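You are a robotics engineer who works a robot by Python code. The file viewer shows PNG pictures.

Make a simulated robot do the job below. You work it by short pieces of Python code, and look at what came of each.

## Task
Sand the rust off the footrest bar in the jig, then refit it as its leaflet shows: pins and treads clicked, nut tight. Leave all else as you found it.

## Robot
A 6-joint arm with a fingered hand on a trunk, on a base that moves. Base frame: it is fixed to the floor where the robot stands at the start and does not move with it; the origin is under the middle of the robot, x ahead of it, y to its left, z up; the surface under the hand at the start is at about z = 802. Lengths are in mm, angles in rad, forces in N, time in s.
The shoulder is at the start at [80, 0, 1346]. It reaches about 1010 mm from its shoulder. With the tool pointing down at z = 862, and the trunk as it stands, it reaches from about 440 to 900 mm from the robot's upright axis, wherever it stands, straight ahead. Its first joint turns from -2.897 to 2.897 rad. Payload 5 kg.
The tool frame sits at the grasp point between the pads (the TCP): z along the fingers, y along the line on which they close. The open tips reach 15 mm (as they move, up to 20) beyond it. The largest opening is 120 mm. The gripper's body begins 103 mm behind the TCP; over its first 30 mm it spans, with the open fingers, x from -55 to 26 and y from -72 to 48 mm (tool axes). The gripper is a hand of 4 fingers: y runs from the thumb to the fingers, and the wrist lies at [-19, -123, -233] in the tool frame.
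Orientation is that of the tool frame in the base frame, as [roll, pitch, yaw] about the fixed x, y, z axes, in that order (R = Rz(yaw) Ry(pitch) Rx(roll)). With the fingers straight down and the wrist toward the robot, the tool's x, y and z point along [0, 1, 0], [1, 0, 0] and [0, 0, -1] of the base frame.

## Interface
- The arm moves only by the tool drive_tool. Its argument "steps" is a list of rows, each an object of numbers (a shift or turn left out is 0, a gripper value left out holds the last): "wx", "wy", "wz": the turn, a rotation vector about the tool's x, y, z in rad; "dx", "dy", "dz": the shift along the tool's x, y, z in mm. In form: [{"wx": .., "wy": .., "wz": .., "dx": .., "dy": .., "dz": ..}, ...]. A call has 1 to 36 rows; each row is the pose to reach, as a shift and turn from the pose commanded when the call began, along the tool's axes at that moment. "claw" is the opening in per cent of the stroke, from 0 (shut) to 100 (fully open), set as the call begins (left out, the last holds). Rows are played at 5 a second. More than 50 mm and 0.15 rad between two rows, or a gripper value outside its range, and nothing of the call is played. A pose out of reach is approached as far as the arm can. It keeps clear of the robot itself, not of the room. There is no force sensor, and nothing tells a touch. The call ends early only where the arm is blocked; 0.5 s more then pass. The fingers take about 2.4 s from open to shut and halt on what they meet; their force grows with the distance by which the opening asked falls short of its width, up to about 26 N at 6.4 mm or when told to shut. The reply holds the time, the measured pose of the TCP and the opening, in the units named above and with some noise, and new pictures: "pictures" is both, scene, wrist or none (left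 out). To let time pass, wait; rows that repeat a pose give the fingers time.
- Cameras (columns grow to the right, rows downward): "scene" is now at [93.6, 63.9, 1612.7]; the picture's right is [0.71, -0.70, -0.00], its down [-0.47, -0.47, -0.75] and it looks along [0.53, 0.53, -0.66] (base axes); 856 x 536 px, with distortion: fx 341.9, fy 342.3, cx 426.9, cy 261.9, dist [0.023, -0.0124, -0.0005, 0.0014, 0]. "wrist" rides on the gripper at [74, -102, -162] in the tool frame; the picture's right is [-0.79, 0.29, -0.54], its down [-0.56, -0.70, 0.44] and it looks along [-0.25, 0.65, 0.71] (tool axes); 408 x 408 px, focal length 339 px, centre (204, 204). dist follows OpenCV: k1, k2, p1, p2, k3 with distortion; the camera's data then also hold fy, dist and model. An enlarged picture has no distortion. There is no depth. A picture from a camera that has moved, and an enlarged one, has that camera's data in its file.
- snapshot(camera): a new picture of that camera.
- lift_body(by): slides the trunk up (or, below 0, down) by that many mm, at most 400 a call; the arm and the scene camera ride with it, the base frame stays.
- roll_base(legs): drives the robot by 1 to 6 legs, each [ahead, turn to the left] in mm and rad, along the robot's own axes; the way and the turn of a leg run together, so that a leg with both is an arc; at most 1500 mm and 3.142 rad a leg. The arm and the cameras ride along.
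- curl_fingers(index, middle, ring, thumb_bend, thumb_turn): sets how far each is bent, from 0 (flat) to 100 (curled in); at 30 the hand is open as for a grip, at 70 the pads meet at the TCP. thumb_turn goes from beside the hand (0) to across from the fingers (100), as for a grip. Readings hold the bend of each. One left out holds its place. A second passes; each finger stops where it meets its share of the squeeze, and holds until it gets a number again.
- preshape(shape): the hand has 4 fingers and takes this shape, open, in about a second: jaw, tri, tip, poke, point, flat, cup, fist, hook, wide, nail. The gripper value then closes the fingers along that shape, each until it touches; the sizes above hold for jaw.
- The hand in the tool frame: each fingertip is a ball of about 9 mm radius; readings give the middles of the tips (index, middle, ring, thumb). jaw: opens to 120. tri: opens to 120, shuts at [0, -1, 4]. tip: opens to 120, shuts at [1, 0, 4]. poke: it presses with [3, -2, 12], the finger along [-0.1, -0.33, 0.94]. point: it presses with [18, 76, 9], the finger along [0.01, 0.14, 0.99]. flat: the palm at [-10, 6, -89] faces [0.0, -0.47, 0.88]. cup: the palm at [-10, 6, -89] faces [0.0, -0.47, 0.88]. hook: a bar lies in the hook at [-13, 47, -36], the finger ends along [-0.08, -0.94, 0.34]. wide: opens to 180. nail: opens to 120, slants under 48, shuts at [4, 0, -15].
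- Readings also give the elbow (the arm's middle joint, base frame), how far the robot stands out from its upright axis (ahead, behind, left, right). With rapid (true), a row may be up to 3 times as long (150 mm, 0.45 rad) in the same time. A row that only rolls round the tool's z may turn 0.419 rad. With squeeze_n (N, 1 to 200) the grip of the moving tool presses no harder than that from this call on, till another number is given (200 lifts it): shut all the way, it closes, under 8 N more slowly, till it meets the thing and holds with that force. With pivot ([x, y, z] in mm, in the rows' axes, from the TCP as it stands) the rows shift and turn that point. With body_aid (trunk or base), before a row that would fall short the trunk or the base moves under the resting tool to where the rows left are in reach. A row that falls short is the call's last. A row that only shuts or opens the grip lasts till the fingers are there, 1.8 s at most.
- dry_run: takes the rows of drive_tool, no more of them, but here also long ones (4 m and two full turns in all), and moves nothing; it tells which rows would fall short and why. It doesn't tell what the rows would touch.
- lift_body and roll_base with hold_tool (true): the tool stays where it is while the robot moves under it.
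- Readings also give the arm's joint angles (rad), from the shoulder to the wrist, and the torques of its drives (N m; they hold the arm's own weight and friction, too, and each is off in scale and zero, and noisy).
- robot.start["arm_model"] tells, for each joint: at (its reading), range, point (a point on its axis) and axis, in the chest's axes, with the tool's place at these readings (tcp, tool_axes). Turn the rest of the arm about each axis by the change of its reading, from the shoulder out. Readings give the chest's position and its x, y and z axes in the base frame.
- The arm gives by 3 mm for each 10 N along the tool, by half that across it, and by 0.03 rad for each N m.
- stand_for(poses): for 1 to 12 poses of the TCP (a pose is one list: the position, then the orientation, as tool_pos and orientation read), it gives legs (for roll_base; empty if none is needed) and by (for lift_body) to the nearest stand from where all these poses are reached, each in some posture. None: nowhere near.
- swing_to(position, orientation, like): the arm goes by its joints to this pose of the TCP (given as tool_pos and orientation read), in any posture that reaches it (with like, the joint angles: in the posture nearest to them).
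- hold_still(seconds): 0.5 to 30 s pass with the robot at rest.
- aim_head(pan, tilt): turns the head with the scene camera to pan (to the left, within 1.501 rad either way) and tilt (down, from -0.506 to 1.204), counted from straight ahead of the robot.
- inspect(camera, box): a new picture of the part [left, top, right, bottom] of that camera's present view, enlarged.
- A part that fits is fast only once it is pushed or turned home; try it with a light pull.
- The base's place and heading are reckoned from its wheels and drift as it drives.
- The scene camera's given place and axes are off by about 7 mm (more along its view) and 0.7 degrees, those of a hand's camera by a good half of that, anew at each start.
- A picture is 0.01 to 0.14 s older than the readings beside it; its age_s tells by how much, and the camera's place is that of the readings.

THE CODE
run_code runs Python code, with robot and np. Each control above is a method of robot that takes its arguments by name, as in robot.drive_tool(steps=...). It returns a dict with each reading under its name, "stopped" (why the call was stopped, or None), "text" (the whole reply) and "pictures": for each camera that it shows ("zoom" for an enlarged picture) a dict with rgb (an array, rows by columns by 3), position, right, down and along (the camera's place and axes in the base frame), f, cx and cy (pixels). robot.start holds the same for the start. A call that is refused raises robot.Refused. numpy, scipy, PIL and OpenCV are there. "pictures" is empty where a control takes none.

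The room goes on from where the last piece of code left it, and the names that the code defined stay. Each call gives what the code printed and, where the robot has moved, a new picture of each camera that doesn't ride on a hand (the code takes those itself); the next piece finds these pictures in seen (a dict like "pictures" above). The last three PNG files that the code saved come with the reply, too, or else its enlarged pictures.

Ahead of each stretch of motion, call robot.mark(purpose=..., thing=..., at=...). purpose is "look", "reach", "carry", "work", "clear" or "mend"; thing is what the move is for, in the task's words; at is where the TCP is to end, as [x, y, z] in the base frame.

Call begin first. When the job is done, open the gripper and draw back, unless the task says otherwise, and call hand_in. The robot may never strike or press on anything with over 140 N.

Request:
begin()

```text
The code runs in /workdir/runs/start0.
time: 0.0
tool_pos: [559.3, -205.5, 980.8]
orientation: [-3.141, 0.001, 1.571]
gripper_width: 119.4
shape: jaw
bend: [30.0, 30.0, 30.0, 30.0, 97.0]
fingertips: [[8.1, 67.9, 4.1], [-14.4, 69.6, 4.4], [-35.9, 69.1, 0.2], [-0.2, -68.5, 1.5]]
joint angles: [0.562, 0.347, 0.0, 2.105, 0.342, -1.868, -0.361]
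joint torques: [0.35, 18.91, 0.69, 7.87, 0.61, 1.36, -0.03]
elbow: [228.8, -92.8, 975.2]
trunk travel left (down, up): [-625.0, 215.0]
robot x, y, heading: [0.4, -0.3, -0.002]
stands out: [651.0, 296.0, 338.0, 338.0]
chest position: [-0.8, 0.2, 1345.9]
chest axes: [[1.0, 0.0, -0.0001], [0.0, 1.0, 0.0001], [0.0001, -0.0001, 1.0]]
head pan, tilt: [0.789, 0.723]
at 0 s; pictures: scene
```

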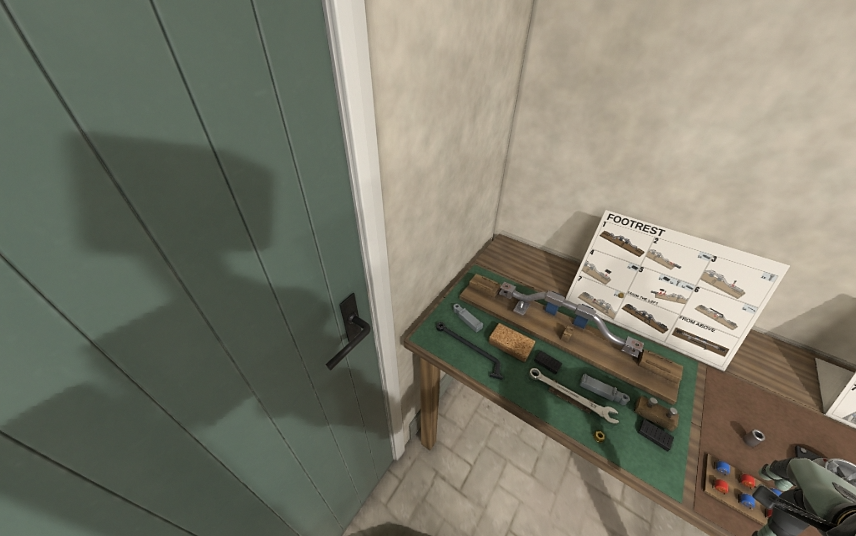

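```python
import numpy as np, cv2
from PIL import Image
print(robot.start.keys())
print(robot.start['arm_model'])
def save(p,name):
    Image.fromarray(p['rgb']).save(name)
r=robot.inspect(camera='scene',box=[560,200,800,380])
print(r['text'])
p=r['pictures']['zoom'];print({k:v for k,v in p.items() if k!='rgb'},p['rgb'].shape)
save(p,'a.png')
r=robot.inspect(camera='scene',box=[420,260,700,460])
save(r['pictures']['zoom'],'b.png')
```

```text
dict_keys(['stopped', 'text', 'time', 'tool_pos', 'orientation', 'gripper_width', 'shape', 'bend', 'fingertips', 'joint angles', 'joint torques', 'elbow', 'trunk travel left (down, up)', 'robot x, y, heading', 'stands out', 'chest position', 'chest axes', 'head pan, tilt', 'pictures', 'arm_model'])
{'at': [0.5613, 0.34732, 0.0, 2.10574, 0.34121, -1.8682, -0.36181], 'range': [[-2.86234, 2.86234], [-1.15192, 2.16421], [0.0, 0.0], [0.03491, 2.56563], [-2.86234, 2.86234], [-2.00713, 2.00713], [-3.00197, 3.00197]], 'point': [[79.9, 0.1, 105.1], [79.9, 0.1, 0.1], [115.1, -22.0, -114.8], [228.1, -93.1, -369.5], [311.9, -145.8, -310.1], [436.2, -224.0, -131.7], [478.3, -224.0, -187.6]], 'axis': [[0.0001, -0.0001, -1.0], [-0.5324, -0.8465, 0.0], [0.0, 0.0, 0.0], [-0.5324, -0.8465, 0.0], [0.5378, -0.3382, 0.7722], [-0.2829, -0.9353, -0.2126], [0.6018, -0.0004, -0.7987]], 'slides': [False, False, False, False, False, False, False], 'tcp': [559.1, -204.6, -364.7], 'tool_axes': [[0.0003, 1.0, -0.0004], [1.0, -0.0003, -0.0001], [-0.0001, -0.0004, -1.0]]}
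3.00 times; it has an f, cx and cy of its own
{'position': array([  93.6,   63.9, 1612.7]), 'right': array([ 7.097e-01, -7.045e-01, -1.000e-04]), 'down': array([-0.4657, -0.469 , -0.7504]), 'along': array([ 0.5286,  0.5326, -0.661 ]), 'f': 1026.2, 'cx': -322.9, 'cy': 184.5, 'age_s': 0.083} (537, 856, 3)
at 0 s; pictures: a.png, b.png
```

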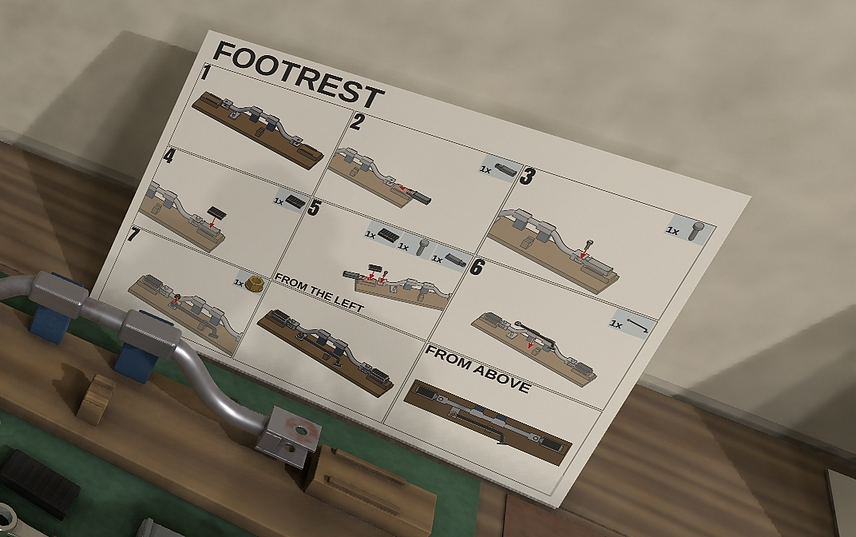

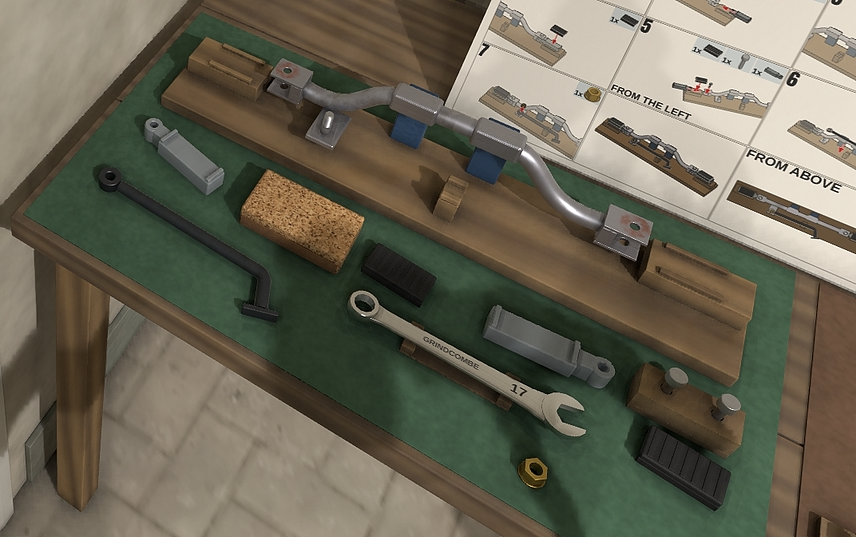

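```python
def zoom(box,name,cam='scene'):
    r=robot.inspect(camera=cam,box=box)
    p=r['pictures']['zoom']; save(p,name); return p
z1=zoom([575,210,690,290],'a.png')
z2=zoom([670,240,790,320],'b.png')
z3=zoom([570,270,690,345],'c.png')
```

```text
at 0 s; pictures: a.png, b.png, c.png
```

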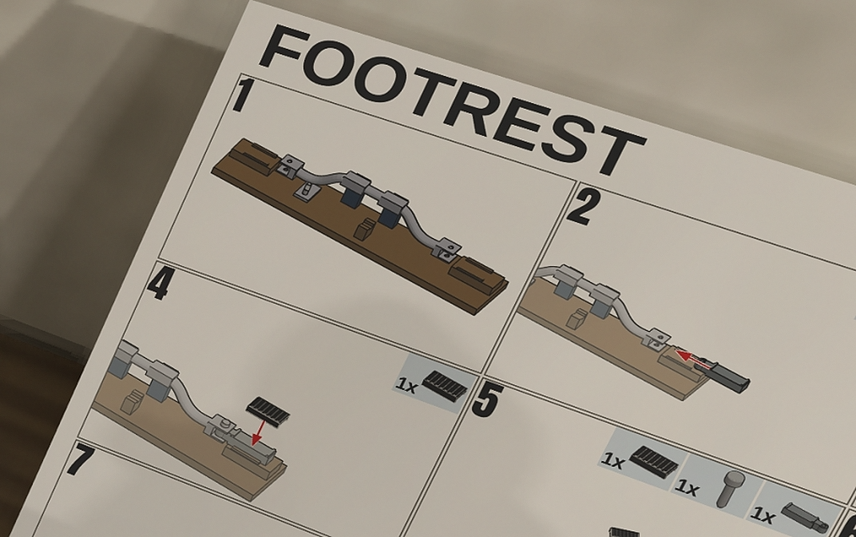

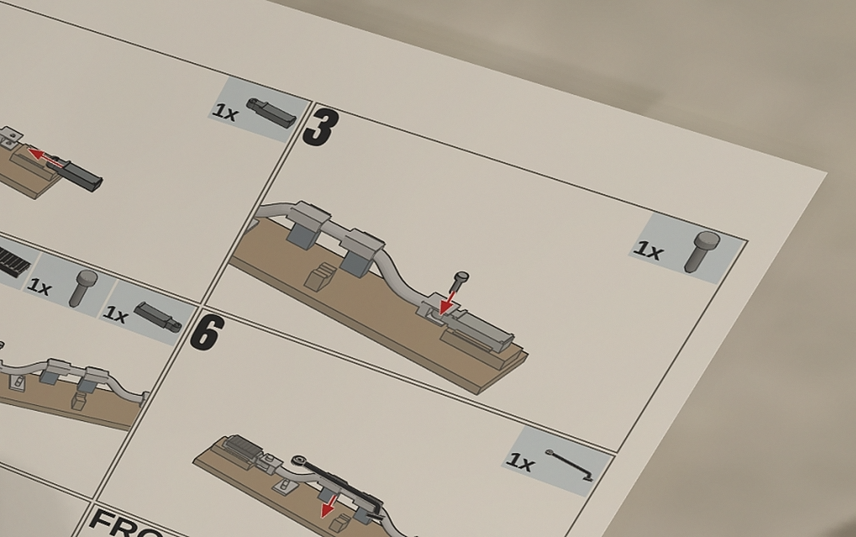

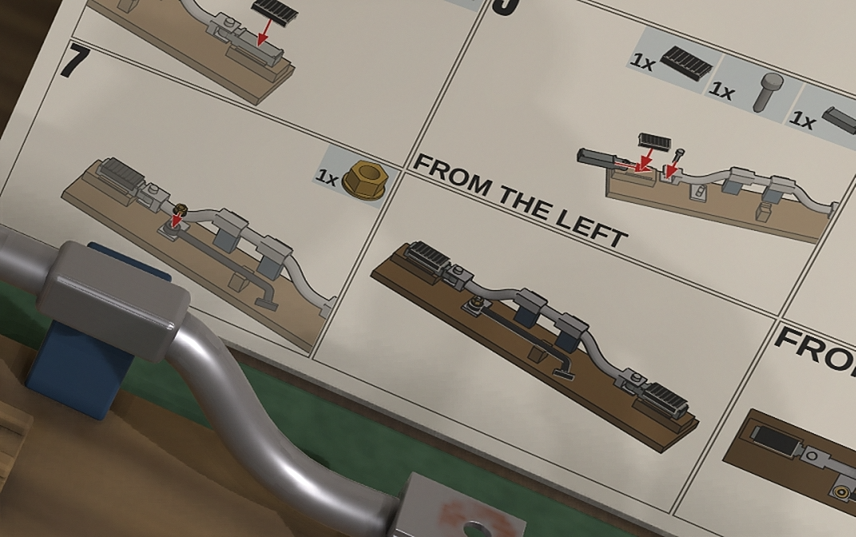

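```python
z1=zoom([460,265,560,330],'a.png')
z2=zoom([590,325,690,390],'b.png')
z3=zoom([660,305,750,365],'c.png')
```

```text
at 0 s; pictures: a.png, b.png, c.png
```

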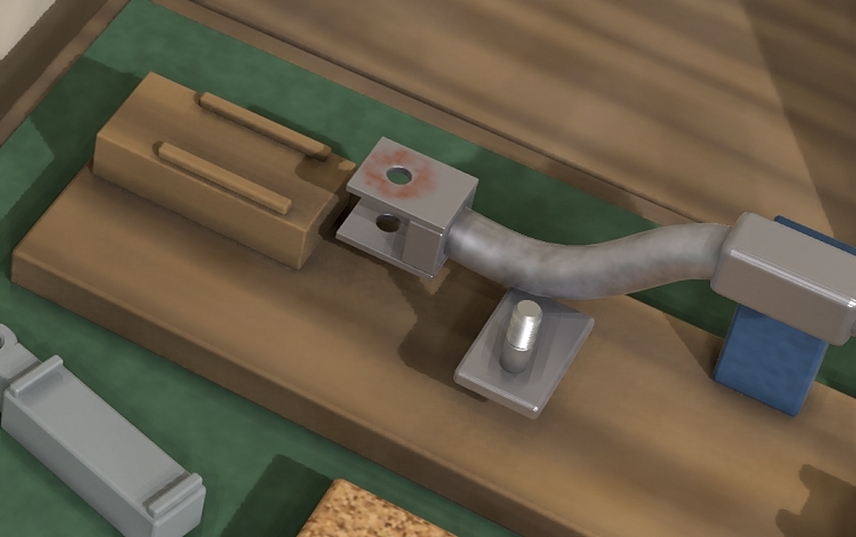

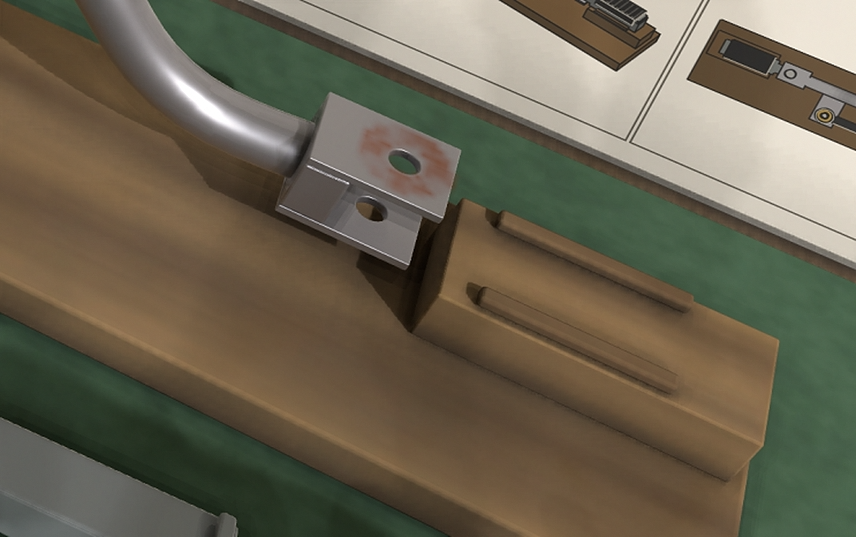

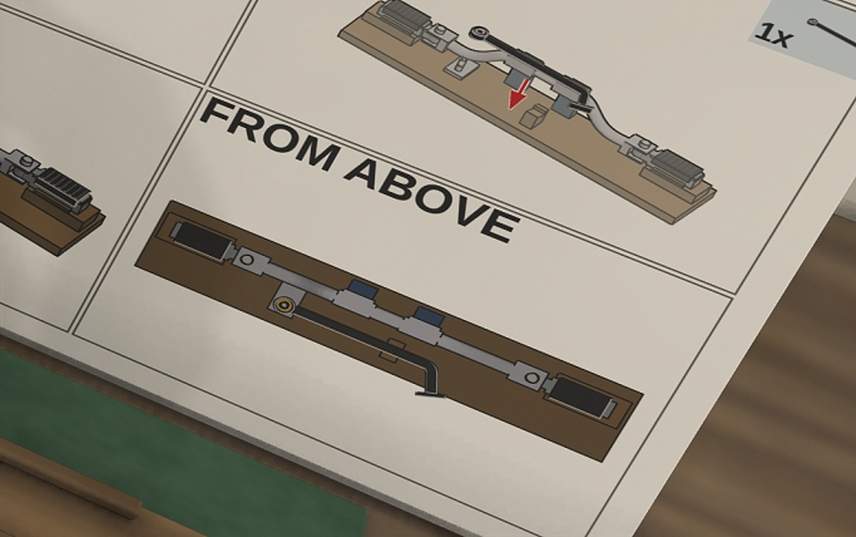

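```python
z1=zoom([425,295,545,385],'a.png')
z2=zoom([570,365,690,455],'b.png')
z3=zoom([690,400,856,536],'c.png')
```

```text
at 0 s; pictures: a.png, b.png, c.png
```

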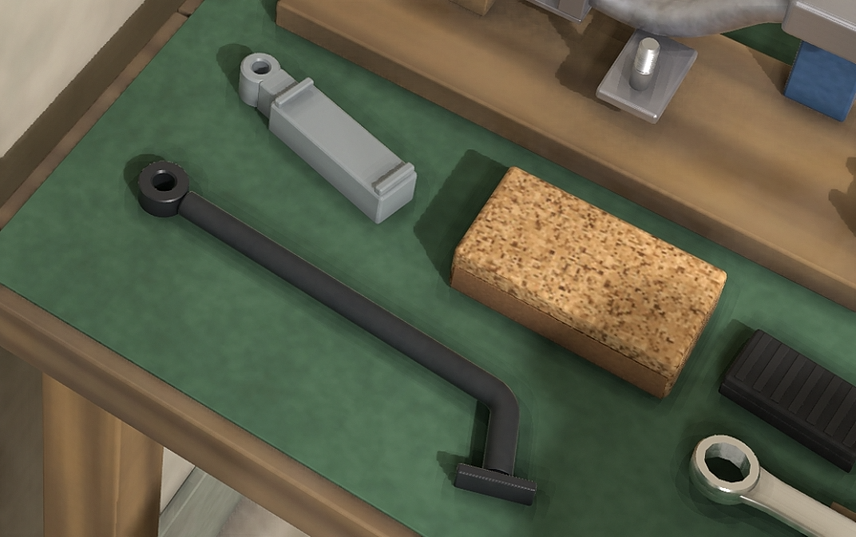

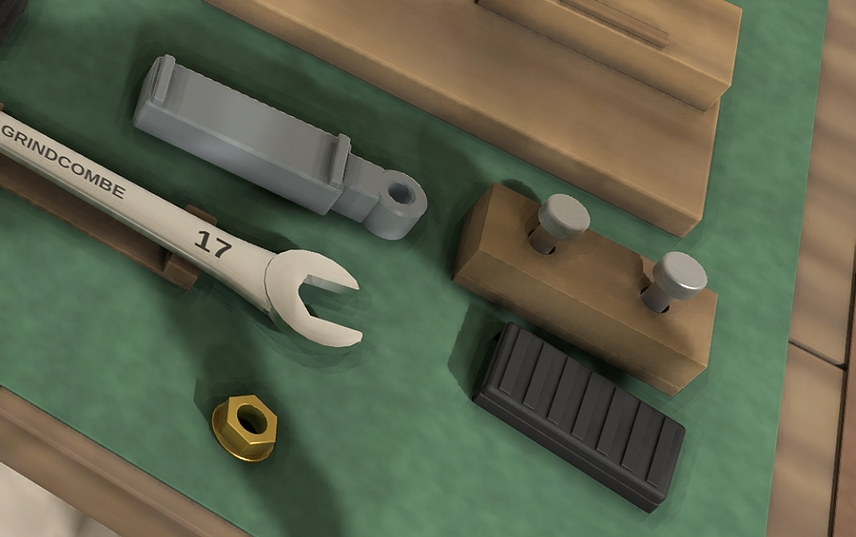

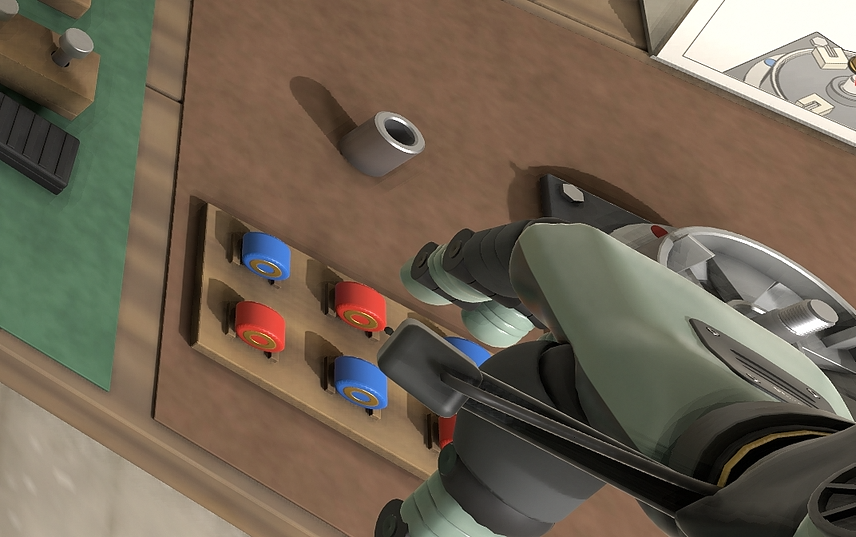

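```python
from scipy.spatial.transform import Rotation as Rot
np.set_printoptions(precision=1,suppress=True,linewidth=150)
def ray(p,u,v):
    if 'dist' in p and p['dist'] is not None:
        K=np.array([[p['f'],0,p['cx']],[0,p.get('fy',p['f']),p['cy']],[0,0,1]])
        x,y=cv2.undistortPoints(np.array([[[u,v]]],float),K,np.array(p['dist'],float))[0,0]
    else:
        x=(u-p['cx'])/p['f'];y=(v-p['cy'])/p['f']
    d=p['along']+x*p['right']+y*p['down']
    return np.array(p['position'],float),d/np.linalg.norm(d)
def onz(p,u,v,z):
    o,d=ray(p,u,v); return o+d*(z-o[2])/d[2]
def proj(p,X):
    X=np.array(X,float)-p['position']
    c=np.array([X@p['right'],X@p['down'],X@p['along']])
    if 'dist' in p and p['dist'] is not None:
        K=np.array([[p['f'],0,p['cx']],[0,p.get('fy',p['f']),p['cy']],[0,0,1]])
        return cv2.projectPoints(c.reshape(1,3),np.zeros(3),np.zeros(3),K,np.array(p['dist'],float))[0].ravel()
    return np.array([p['cx']+p['f']*c[0]/c[2],p['cy']+p['f']*c[1]/c[2]])
def tri(obs):
    A=np.zeros((3,3));b=np.zeros(3)
    rs=[ray(*o) for o in obs]
    for o,d in rs:
        M=np.eye(3)-np.outer(d,d);A+=M;b+=M@o
    X=np.linalg.solve(A,b)
    return X,[round(float(np.linalg.norm(np.cross(X-o,d))),2) for o,d in rs]
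S0=robot.start['pictures']['scene'];print({k:v for k,v in S0.items() if k!='rgb'})
for n,(u,v,z) in dict(tabFL=(402,340,802),tabBL=(497,234,802),tabF=(730,535,802),matFR=(682,503,802),matBR=(700,360,802),nut=(600,437,805),clevL=(507,287,860),clevR=(634,346,860),stud=(521,305,850),sand=(511,338,830),leafBL=(566,300,802),leafBR=(724,371,802),ring=(440,326,810),pins=(663,406,850),doorF=(345,536,0),wallF=(405,458,0),leg=(428,449,0)).items():
    print(n,onz(S0,u,v,z))
w=robot.snapshot(camera='wrist')['pictures']['wrist'];save(w,'a.png')
print({k:v for k,v in w.items() if k!='rgb'})
```

```text
{'position': array([  93.6,   63.9, 1612.7]), 'right': array([ 0.7, -0.7, -0. ]), 'down': array([-0.5, -0.5, -0.8]), 'along': array([ 0.5,  0.5, -0.7]), 'f': 341.9, 'cx': 426.9, 'cy': 261.9, 'fy': 342.3, 'dist': array([ 0., -0., -0.,  0.,  0.]), 'model': 'radial', 'age_s': 0.083}
tabFL [454.8 528.6 802. ]
tabBL [1055.2  640.3  802. ]
tabF [ 599.  -230.5  802. ]
matFR [ 591.1 -150.1  802. ]
matBR [980.6 -80.6 802. ]
nut [596.1  18.9 805. ]
clevL [787.9 414.6 860. ]
clevR [843.5  60.1 860. ]
stud [764.9 347.  850. ]
sand [660.5 306.  830. ]
leafBL [926.  276.8 802. ]
leafBR [ 987.8 -133.9  802. ]
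ring [562.9 482.5 810. ]
pins [734.8 -48.4 850. ]
doorF [ 80.  484.8   0. ]
wallF [416.  523.9   0. ]
leg [511.8 479.5   0. ]
{'position': array([ 458.7, -131. , 1142.9]), 'right': array([ 0.3, -0.8,  0.5]), 'down': array([-0.7, -0.6, -0.4]), 'along': array([ 0.7, -0.3, -0.7]), 'f': 338.9, 'cx': 204.0, 'cy': 204.0, 'age_s': 0.085}
at 0 s; pictures: a.png
```

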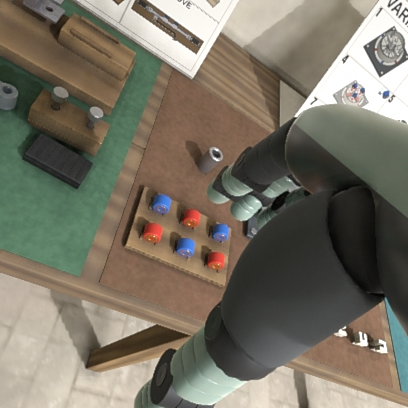

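```python
robot.mark(purpose='look',thing='footrest bar in the jig',at=[559,-205,981])
r=robot.aim_head(pan=0.12,tilt=0.92)
print(r['text'])
S1=r['pictures']['scene']
np.set_printoptions(precision=2,suppress=True,linewidth=150)
print({k:v for k,v in S1.items() if k!='rgb'})
```

```text
time: 1.4
tool_pos: [559.3, -205.5, 980.8]
orientation: [-3.141, 0.001, 1.571]
gripper_width: 119.4
shape: jaw
bend: [30.0, 30.0, 30.0, 30.0, 97.0]
fingertips: [[8.1, 67.9, 4.1], [-14.4, 69.6, 4.4], [-35.9, 69.1, 0.2], [-0.2, -68.5, 1.5]]
joint angles: [0.562, 0.347, 0.0, 2.105, 0.342, -1.868, -0.361]
joint torques: [0.43, 18.47, 0.82, 8.03, 0.55, 1.32, 0.04]
elbow: [228.8, -92.8, 975.2]
trunk travel left (down, up): [-625.0, 215.0]
robot x, y, heading: [0.4, -0.3, -0.002]
stands out: [651.0, 296.0, 338.0, 338.0]
chest position: [-0.8, 0.2, 1345.9]
chest axes: [[1.0, 0.0, 0.0], [0.0, 1.0, 0.0001], [0.0, -0.0001, 1.0]]
head pan, tilt: [0.12, 0.918]
{'position': array([ 108.9,    9.4, 1596. ]), 'right': array([ 0.12, -0.99, -0.  ]), 'down': array([-0.79, -0.1 , -0.61]), 'along': array([ 0.6 ,  0.07, -0.79]), 'f': 341.9, 'cx': 426.9, 'cy': 261.9, 'fy': 342.3, 'dist': array([ 0.02, -0.01, -0.  ,  0.  ,  0.  ]), 'model': 'radial', 'age_s': 0.071}
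at 1 s; pictures: scene
```

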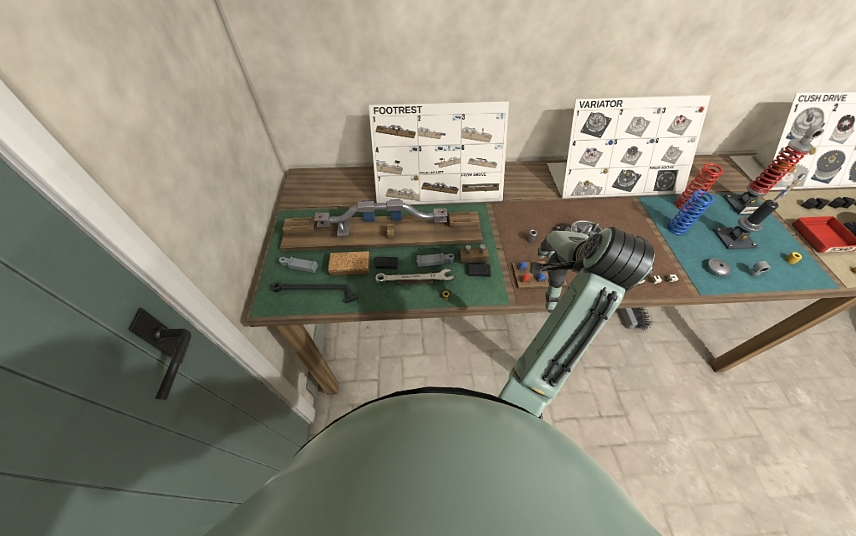

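```python
for n,(u,v,z) in dict(tabFL=(243,323,802),tabBL=(287,169,802),tabF=(850,292,802),matFR=(509,305,802),matBR=(486,204,802),matFL=(250,317,802),nut=(446,294,810),clevL=(321,216,860),clevR=(441,212,860),stud=(342,224,850),sand=(349,261,830),leafBL=(376,201,802),leafBR=(503,201,802),ring=(276,286,810),pins=(475,247,850),handle=(187,335,1000)).items():
    X=onz(S1,u,v,z);print(n,X, X[:2]@np.array([[.982,-.187],[.187,.982]]))
A1=zoom([255,190,385,315],'a.png')
A2=zoom([370,190,510,310],'b.png')
```

```text
tabFL [458.51 526.62 802.  ] [548.73 431.4 ]
tabBL [1073.56  643.36  802.  ] [1174.54  431.02]
tabF [  745.4  -1066.76   802.  ] [  532.5  -1186.95]
matFR [ 593.69 -151.7   802.  ] [ 554.63 -259.99]
matBR [975.97 -84.69 802.  ] [ 942.56 -265.67]
matFL [477.04 516.33 802.  ] [565.01 417.83]
nut [602.6   17.36 810.  ] [595.   -95.64]
clevL [800.58 414.57 860.  ] [863.7 257.4]
clevR [861.22  57.35 860.  ] [ 856.44 -104.73]
stud [785.14 347.56 850.  ] [836.   194.49]
sand [666.02 298.48 830.  ] [709.85 168.56]
leafBL [946.36 284.09 802.  ] [982.45 102.  ]
leafBR [ 997.29 -141.17  802.  ] [ 952.94 -325.12]
ring [572.4  481.91 810.  ] [652.21 366.2 ]
pins [743.24 -51.12 850.  ] [ 720.3  -189.18]
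handle [ 335.23  490.38 1000.  ] [420.89 418.87]
at 1 s; pictures: a.png, b.png
```

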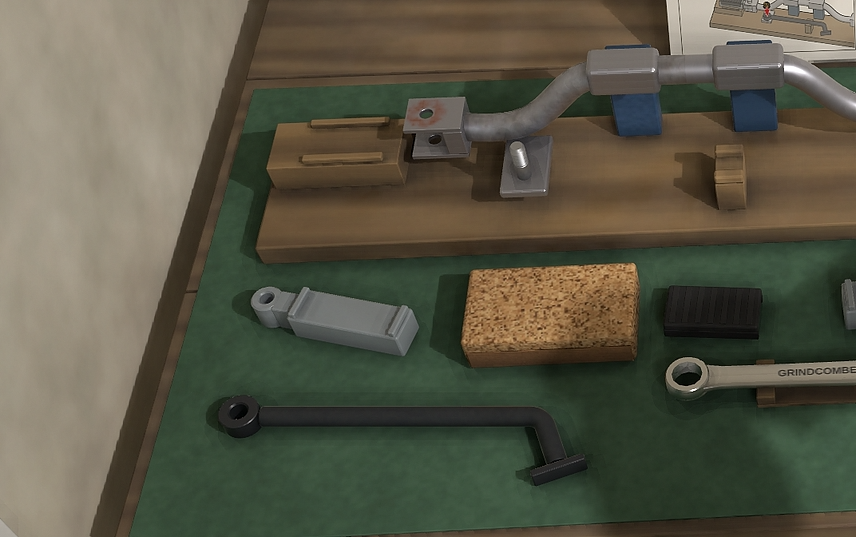

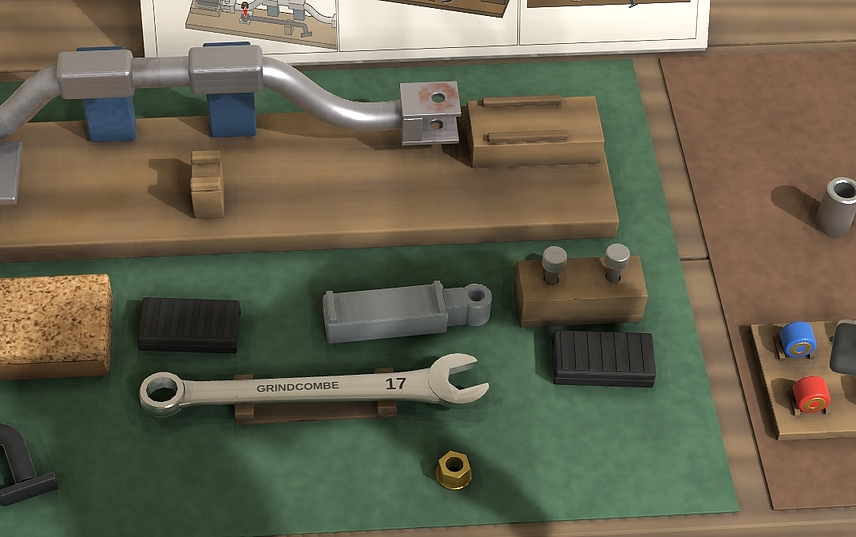

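```python
from scipy.optimize import least_squares
AM=robot.start['arm_model']
q0=np.array(AM['at']);PT=np.array(AM['point']);AX=np.array(AM['axis']);RG=np.array(AM['range'])
T0=np.eye(4);T0[:3,:3]=np.array(AM['tool_axes']).T;T0[:3,3]=AM['tcp']
def fk(q,pts=False):
    T=np.eye(4);out=[]
    for i in range(7):
        out.append((T@np.r_[PT[i],1])[:3])
        if i==2: continue
        R=Rot.from_rotvec(AX[i]/np.linalg.norm(AX[i])*(q[i]-q0[i])).as_matrix()
        M=np.eye(4);M[:3,:3]=R;M[:3,3]=PT[i]-R@PT[i]
        T=T@M
    return (T@T0,np.array(out)) if pts else T@T0
IDX=[0,1,3,4,5,6]
def ik(P,R,qi):
    def f(x):
        q=np.zeros(7);q[IDX]=x;T=fk(q)
        return np.r_[T[:3,3]-P,200*Rot.from_matrix(R.T@T[:3,:3]).as_rotvec()]
    x0=np.clip(np.array(qi)[IDX],RG[IDX,0]+1e-3,RG[IDX,1]-1e-3)
    s=least_squares(f,x0,bounds=(RG[IDX,0],RG[IDX,1]))
    q=np.zeros(7);q[IDX]=s.x
    return q,np.linalg.norm(s.fun)
RD=np.array([[0,1,0],[1,0,0],[0,0,-1]],float)
def Rz(a): return Rot.from_euler('z',a,degrees=True).as_matrix()
pts=dict(nut=(595,-96,812),ring=(640,270,812),pegL=(860,350,860),pegR=(855,-200,860),pin=(720,-190,850),sand=(710,168,820),nutHigh=(595,-96,900))
for adv in (80,130,180):
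  for h in (1346,1246):
    print('adv',adv,'h',h)
    for n,(u,v,z) in pts.items():
        q,e=ik(np.array([u-adv,v-20,z-h]),RD,q0);T,o=fk(q,True)
        print('  ',n,q,round(e,1),'elbow',o[3]+[0,0,h])
```

```text
adv 80 h 1346
   nut [ 0.41 -0.06  0.    2.06  0.25 -1.4  -0.38] 0.0 elbow [ 94.28  -6.15 937.43]
   ring [-0.57  0.14  0.    1.83 -0.34 -1.41  0.53] 0.0 elbow [161.29  52.56 948.77]
   pegL [-0.49  0.78  0.    0.93 -0.32 -1.15  0.54] 0.0 elbow [ 355.97  148.57 1083.44]
   pegR [ 0.4   0.66  0.    1.15  0.25 -1.22 -0.41] 0.0 elbow [ 339.21 -108.49 1049.08]
   pin [ 0.48  0.33  0.    1.68  0.29 -1.43 -0.44] 0.0 elbow [230.07 -78.77 973.97]
   sand [-0.29  0.2   0.    1.78 -0.18 -1.35  0.27] 0.0 elbow [193.36  34.18 954.67]
   nutHigh [ 0.41  0.05  0.    2.23  0.24 -1.67 -0.31] 0.0 elbow [132.36 -22.69 941.15]
adv 80 h 1246
   nut [ 0.41  0.06  0.    2.25  0.24 -1.71 -0.3 ] 0.0 elbow [139.38 -25.74 842.31]
   ring [-0.57  0.25  0.    2.01 -0.33 -1.68  0.44] 0.0 elbow [194.95  74.28 860.73]
   pegL [-0.49  0.83  0.    1.13 -0.29 -1.38  0.46] 0.0 elbow [367.3  154.65 999.6 ]
   pegR [ 0.4   0.73  0.    1.32  0.24 -1.45 -0.35] 0.0 elbow [ 357.84 -116.29  969.6 ]
   pin [ 0.48  0.44  0.    1.83  0.29 -1.68 -0.37] 0.0 elbow [264.52 -96.86 894.3 ]
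   sand [-0.29  0.3   0.    1.95 -0.17 -1.63  0.23] 0.0 elbow [231.07  45.51 868.83]
   nutHigh [ 0.41  0.24  0.    2.37  0.27 -1.99 -0.22] 0.0 elbow [203.23 -53.48 859.87]
adv 130 h 1346
   nut [ 0.48 -0.17  0.    2.17  0.28 -1.42 -0.44] 0.0 elbow [ 53.47  13.78 938.22]
   ring [-0.64  0.05  0.    1.94 -0.37 -1.46  0.58] 0.0 elbow [126.37  34.91 941.28]
   pegL [-0.53  0.64  0.    1.2  -0.33 -1.27  0.54] 0.0 elbow [ 315.63  138.89 1042.1 ]
   pegR [ 0.43  0.54  0.    1.38  0.26 -1.32 -0.42] 0.0 elbow [ 299.21 -100.54 1015.91]
   pin [ 0.54  0.23  0.    1.82  0.31 -1.49 -0.47] 0.0 elbow [192.96 -66.94 958.83]
   sand [-0.33  0.09  0.    1.92 -0.2  -1.39  0.3 ] 0.0 elbow [150.21  24.   943.93]
   nutHigh [ 0.48 -0.06  0.    2.35  0.28 -1.7  -0.35] 0.0 elbow [ 92.86  -6.6  937.39]
adv 130 h 1246
   nut [ 0.48 -0.04  0.    2.37  0.28 -1.74 -0.34] 0.0 elbow [100.37 -10.49 837.78]
   ring [-0.64  0.16  0.    2.13 -0.37 -1.74  0.48] 0.0 elbow [162.15  61.76 850.27]
   pegL [-0.53  0.71  0.    1.36 -0.31 -1.5   0.46] 0.0 elbow [334.4  149.93 963.21]
   pegR [ 0.43  0.62  0.    1.53  0.25 -1.55 -0.36] 0.0 elbow [ 324.77 -112.26  938.42]
   pin [ 0.54  0.35  0.    1.98  0.32 -1.75 -0.39] 0.0 elbow [232.   -90.1  877.34]
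   sand [-0.33  0.2   0.    2.1  -0.2  -1.68  0.24] 0.0 elbow [193.07  38.6  855.  ]
   nutHigh [ 0.48  0.13  0.    2.51  0.32 -2.01 -0.25] 5.6 elbow [162.48 -43.06 847.89]
adv 180 h 1346
   nut [ 0.57 -0.28  0.    2.26  0.33 -1.43 -0.52] 0.0 elbow [ 16.72  40.49 944.07]
   ring [-0.73 -0.04  0.    2.05 -0.41 -1.5   0.65] 0.0 elbow [ 95.23  13.78 937.65]
   pegL [-0.58  0.52  0.    1.4  -0.34 -1.37  0.55] 0.0 elbow [ 278.4   129.21 1012.67]
   pegR [ 0.47  0.42  0.    1.56  0.28 -1.4  -0.43] 0.0 elbow [260.93 -91.76 991.07]
   pin [ 0.6   0.14  0.    1.95  0.35 -1.54 -0.51] 0.0 elbow [157.33 -52.62 948.  ]
   sand [-0.37 -0.02  0.    2.05 -0.22 -1.42  0.34] 0.0 elbow [107.18  10.76 938.18]
   nutHigh [ 0.57 -0.17  0.    2.46  0.33 -1.72 -0.42] 0.0 elbow [ 55.2   15.9  938.19]
adv 180 h 1246
   nut [ 0.57 -0.14  0.    2.48  0.34 -1.76 -0.41] 0.0 elbow [ 62.89  10.98 837.63]
   ring [-0.73  0.08  0.    2.24 -0.42 -1.78  0.53] 0.0 elbow [131.5   46.28 843.04]
   pegL [-0.58  0.61  0.    1.55 -0.33 -1.6   0.47] 0.0 elbow [302.69 145.   935.27]
   pegR [ 0.47  0.53  0.    1.71  0.28 -1.64 -0.36] 0.0 elbow [ 292.34 -107.7   913.69]
   pin [ 0.6   0.27  0.    2.11  0.36 -1.81 -0.41] 0.0 elbow [200.03 -81.7  863.83]
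   sand [-0.37  0.1   0.    2.24 -0.22 -1.72  0.27] 0.0 elbow [154.32  29.27 845.02]
   nutHigh [ 0.6   0.05  0.    2.57  0.43 -2.01 -0.3 ] 20.0 elbow [127.71 -32.94 841.28]
at 1 s; pictures: none, as the robot has not moved
```

```python
def Z(box,cam='scene'):
    return robot.inspect(camera=cam,box=[float(b) for b in box])['pictures']['zoom']
V1=[Z([x,y,x+142,y+89]) for y in (170,240) for x in (250,375)]
W0=w
robot.mark(purpose='reach',thing='sanding block',at=[690,-95,981])
r=robot.roll_base(legs=[[105,0.178]])
print(r['text'])
S2=r['pictures']['scene'];print({k:v for k,v in S2.items() if k!='rgb'})
```

```text
time: 3.3
tool_pos: [690.2, -94.2, 981.0]
orientation: [3.141, 0.0, 1.747]
gripper_width: 119.6
shape: jaw
bend: [30.0, 30.0, 30.0, 30.0, 97.0]
fingertips: [[8.1, 67.9, 4.1], [-14.4, 69.6, 4.4], [-35.9, 69.1, 0.2], [0.0, -70.3, 2.0]]
joint angles: [0.562, 0.347, 0.0, 2.105, 0.34, -1.868, -0.361]
joint torques: [0.1, 18.24, 0.65, 8.22, 0.66, 1.43, 0.01]
elbow: [347.7, -42.6, 975.5]
trunk travel left (down, up): [-625.0, 215.0]
robot x, y, heading: [104.4, 7.4, 0.18]
stands out: [650.0, 296.0, 338.0, 338.0]
chest position: [104.1, 8.8, 1345.6]
chest axes: [[0.9843, 0.1763, 0.0008], [-0.1763, 0.9843, 0.0002], [-0.0007, -0.0003, 1.0]]
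head pan, tilt: [0.12, 0.92]
{'position': array([ 208.9,   36.9, 1596.1]), 'right': array([ 0.29, -0.96, -0.  ]), 'down': array([-0.76, -0.23, -0.61]), 'along': array([ 0.58,  0.18, -0.79]), 'f': 341.9, 'cx': 426.9, 'cy': 261.9, 'fy': 342.3, 'dist': array([ 0.02, -0.01, -0.  ,  0.  ,  0.  ]), 'model': 'radial', 'age_s': 0.064}
at 3 s; pictures: scene, 019_zoom.png, 020_zoom.png, 021_zoom.png
```

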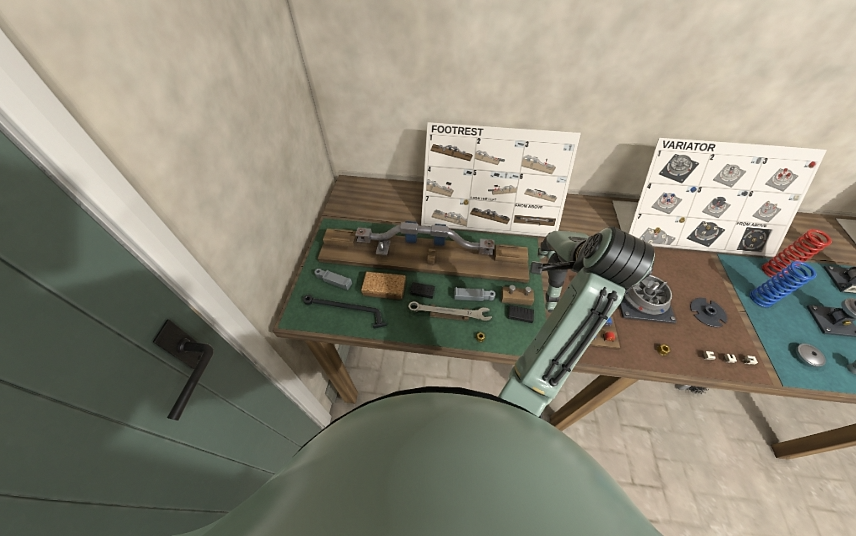

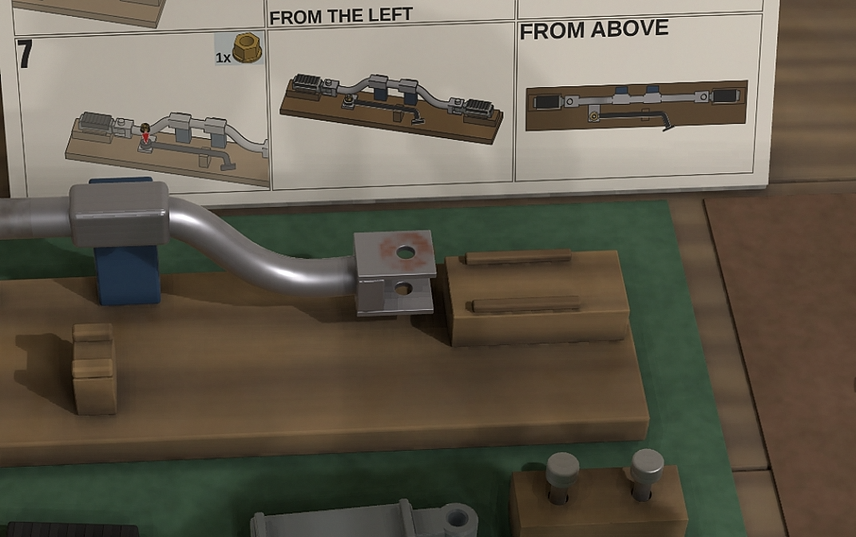

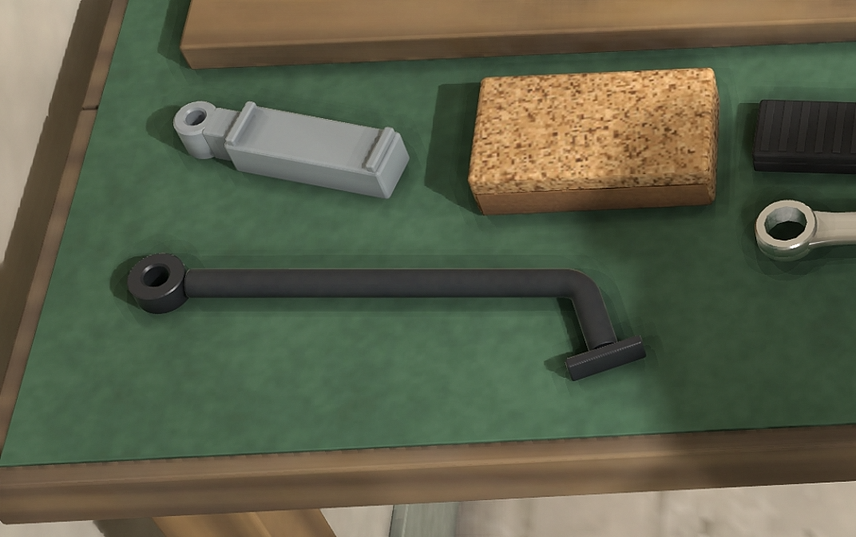

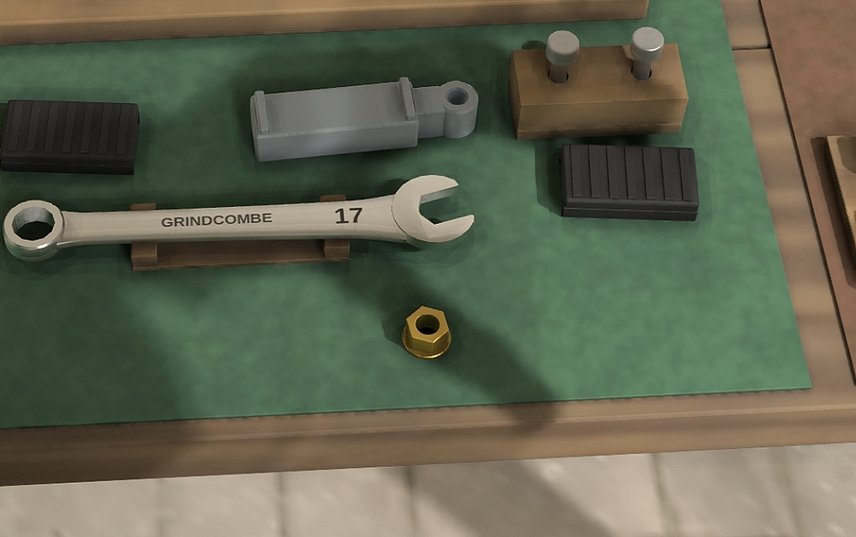

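```python
TH=0.178
RW=Rot.from_euler('z',TH).as_matrix()
def toW(X): return RW.T@np.array(X,float)
def toB(X): return RW@np.array(X,float)
LOG=[]
def state(r):
    return dict(P=np.array(r['tool_pos'],float),R=Rot.from_euler('xyz',r['orientation']).as_matrix(),q=np.array(r['joint angles']),tips=np.array(r['fingertips']),w=r['gripper_width'],chest=np.array(r['chest position']),tq=np.array(r['joint torques']))
rr=robot.snapshot(camera='wrist');print(rr.keys());print(rr['text'])
W1=rr['pictures']['wrist'];save(W1,'a.png');print({k:v for k,v in W1.items() if k!='rgb'})
B1=Z([300,205,442,294]);B2=Z([410,205,552,294]);save(B1,'b.png');save(B2,'c.png')
```

```text
dict_keys(['stopped', 'text', 'taken', 'pictures'])
taken
{'position': array([ 578.5,  -39.5, 1143.3]), 'right': array([ 0.42, -0.72,  0.54]), 'down': array([-0.59, -0.68, -0.44]), 'along': array([ 0.69, -0.13, -0.71]), 'f': 338.9, 'cx': 204.0, 'cy': 204.0, 'age_s': 0.066}
at 3 s; pictures: a.png, b.png, c.png
```

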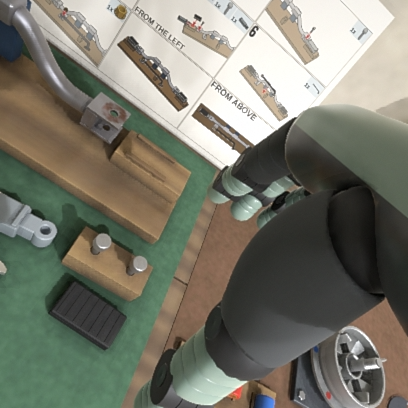

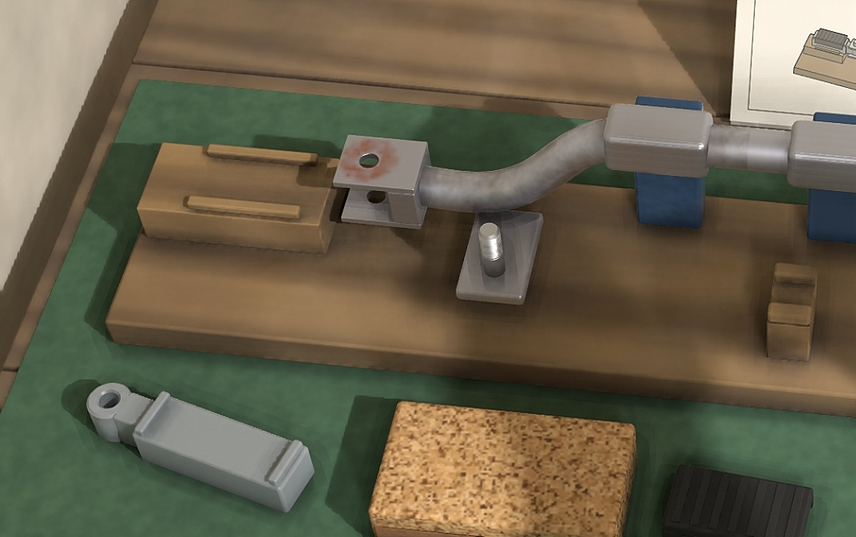

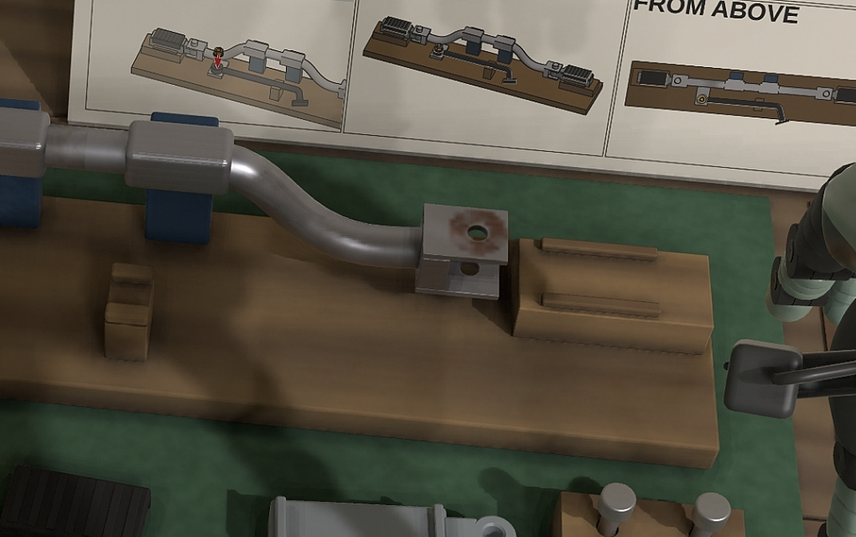

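```python
C1=Z([70,80,200,210],'wrist');save(C1,'a.png');print({k:v for k,v in C1.items() if k!='rgb'},C1['rgb'].shape)
C2=Z([20,210,160,350],'wrist');save(C2,'b.png')
B3=Z([420,265,562,354]);save(B3,'c.png')
```

```text
{'position': array([ 578.5,  -39.5, 1143.3]), 'right': array([ 0.42, -0.72,  0.54]), 'down': array([-0.59, -0.68, -0.44]), 'along': array([ 0.69, -0.13, -0.71]), 'f': 1063.7, 'cx': 420.6, 'cy': 389.2, 'age_s': 0.066} (408, 408, 3)
at 3 s; pictures: a.png, b.png, c.png
```

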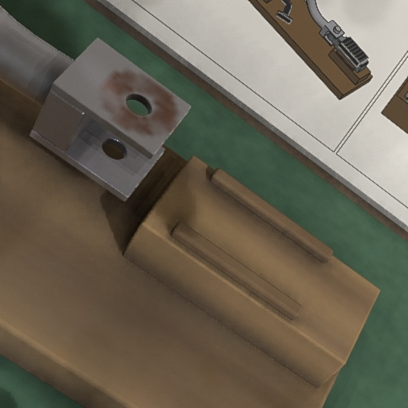

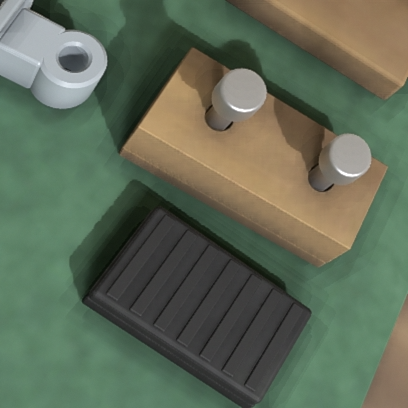

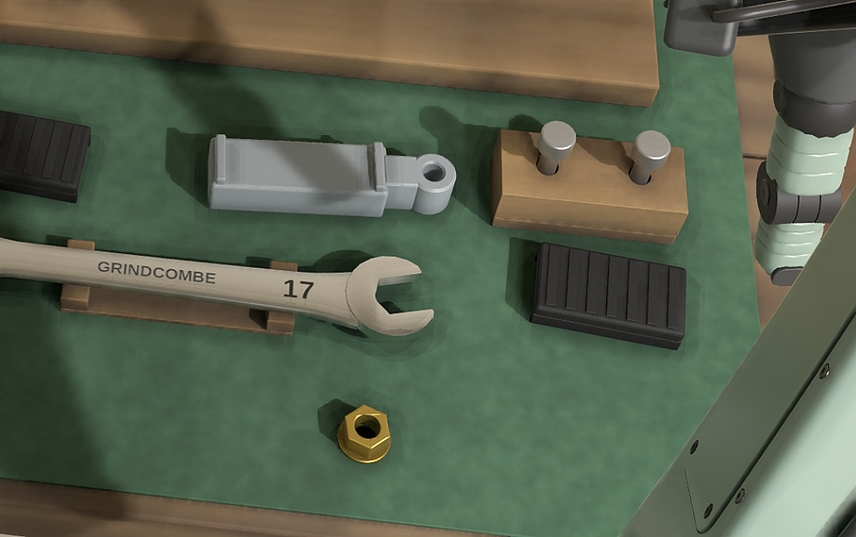

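```python
from scipy.spatial.transform import Slerp
from scipy.interpolate import CubicSpline, PchipInterpolator
ST=state(r)
CMD={'P':toW(ST['P']),'R':RW.T@ST['R']}
def sw(r):
    s=state(r);s['P']=toW(s['P']);s['R']=RW.T@s['R'];return s
def ypr(R):
    # turn from straight-down, in work axes: yaw about z, then tilts about u and v (deg)
    return Rot.from_matrix(R@RD.T).as_euler('xyz',degrees=True)
def RR(yaw=0,tu=0,tv=0): return Rot.from_euler('xyz',[tu,tv,yaw],degrees=True).as_matrix()@RD
def plan(way,v=36,wv=0.11,ease=True,n=None):
    Ps=[CMD['P']]+[np.array(p,float) for p,_ in way];Rs=[CMD['R']]
    for _,R in way: Rs.append(Rs[-1] if R is None else R)
    seg=[max(np.linalg.norm(Ps[i+1]-Ps[i])/v,np.linalg.norm(Rot.from_matrix(Rs[i].T@Rs[i+1]).as_rotvec())/wv,1e-3) for i in range(len(way))]
    s=np.r_[0,np.cumsum(seg)]
    fp=PchipInterpolator(s,np.array(Ps));fr=Slerp(s,Rot.from_matrix(np.array(Rs)))
    if n is None: n=int(np.ceil(s[-1]*(1.3 if ease else 1)))+(1 if ease and s[-1]>1 else 0)
    n=max(n,1);t=np.arange(1,n+1)/n
    if ease: t=0.5*t+0.5*(3*t**2-2*t**3)
    t=np.clip(t*s[-1],0,s[-1])
    return [(fp(x),fr(x).as_matrix()) for x in t]
def rows(poses):
    out=[]
    for P,R in poses:
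        d=CMD['R'].T@(P-CMD['P']);w=Rot.from_matrix(CMD['R'].T@R).as_rotvec()
        out.append(dict(dx=float(d[0]),dy=float(d[1]),dz=float(d[2]),wx=float(w[0]),wy=float(w[1]),wz=float(w[2])))
    return out
def show(r):
    global ST,LAST
    LAST=r;ST=sw(r)
    print('t',r['time'],'stop',r['stopped'],'P',ST['P'],'err',ST['P']-CMD['P'],'ang',ypr(ST['R']),'w',ST['w'],'chz',ST['chest'][2])
def play(poses,**kw):
    r=robot.drive_tool(steps=rows(poses),**kw)
    if r['stopped'] is None:
        CMD['P'],CMD['R']=np.array(poses[-1][0],float),poses[-1][1]
    else: print(r['text'])
    show(r);return r
def go(way,v=36,wv=0.11,ease=True,n=None,**kw): return play(plan(way,v,wv,ease,n),**kw)
def dry(way):
    return robot.dry_run(steps=rows([(np.array(p,float),R) for p,R in way]))['text']
def mark(purpose,thing,at): robot.mark(purpose=purpose,thing=thing,at=[float(x) for x in toB(at)])
print(CMD['P'],ypr(CMD['R']))
for n,(u,v) in dict(a=(398,402),b=(634,424),c=(371,503)).items(): print(n,toW(onz(B1,u,v,828)))
WV={'w1':[W1,C1,C2]};WS={'w1':sw(r)}
mark('reach','sanding block',[708,168,880])
r=go([([680,-20,975],RR(0))],claw=70)
def wshot(name,boxes=()):
    p=robot.snapshot(camera='wrist')['pictures']['wrist']
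    WV[name]=[p]+[Z(b,'wrist') for b in boxes];WS[name]=ST
    return WV[name]
GRID=[[x,y,x+150,y+150] for y in (0,129,258) for x in (0,129)]+[[258,0,408,150]]
save(wshot('w2',GRID)[0],'a.png')
print(ST['tips'])
```

```text
[ 662.62 -214.92  981.  ] [ 0.   -0.03 -0.1 ]
a [741.1  232.43 828.  ]
b [741.82 123.06 828.  ]
c [685.76 231.82 828.  ]
t 5.5 stop None P [681.2  -19.01 974.1 ] err [ 1.2   0.99 -0.9 ] ang [-0.11 -0.03 -0.1 ] w 86.1 chz 1344.7
[[  7.7  51.3   5. ]
 [-14.2  51.9   5.2]
 [-37.   51.5   0.8]
 [ -0.3 -52.6   4.4]]
at 5 s; pictures: scene, a.png
```

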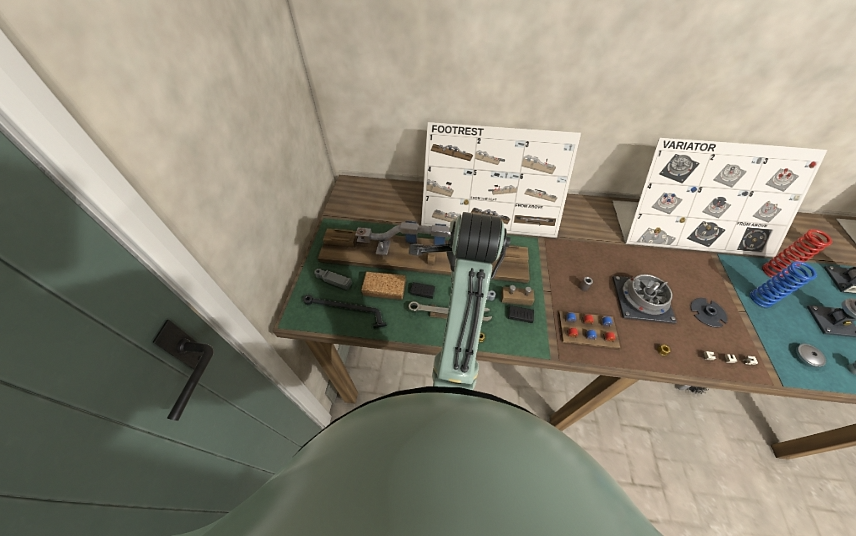

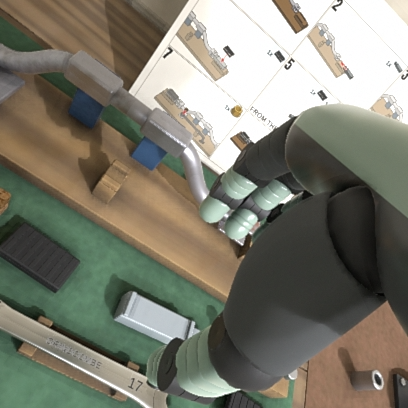

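```python
r=go([([700,130,945],RR(0)),([708,180,900],RR(0))])
save(wshot('w3',GRID)[0],'a.png')
S3=robot.snapshot(camera='scene')['pictures']['scene']
```

```text
t 7.9 stop None P [709.23 180.27 900.5 ] err [1.23 0.27 0.5 ] ang [-0.11  0.03 -0.1 ] w 86.1 chz 1344.7
at 8 s; pictures: scene, a.png
```

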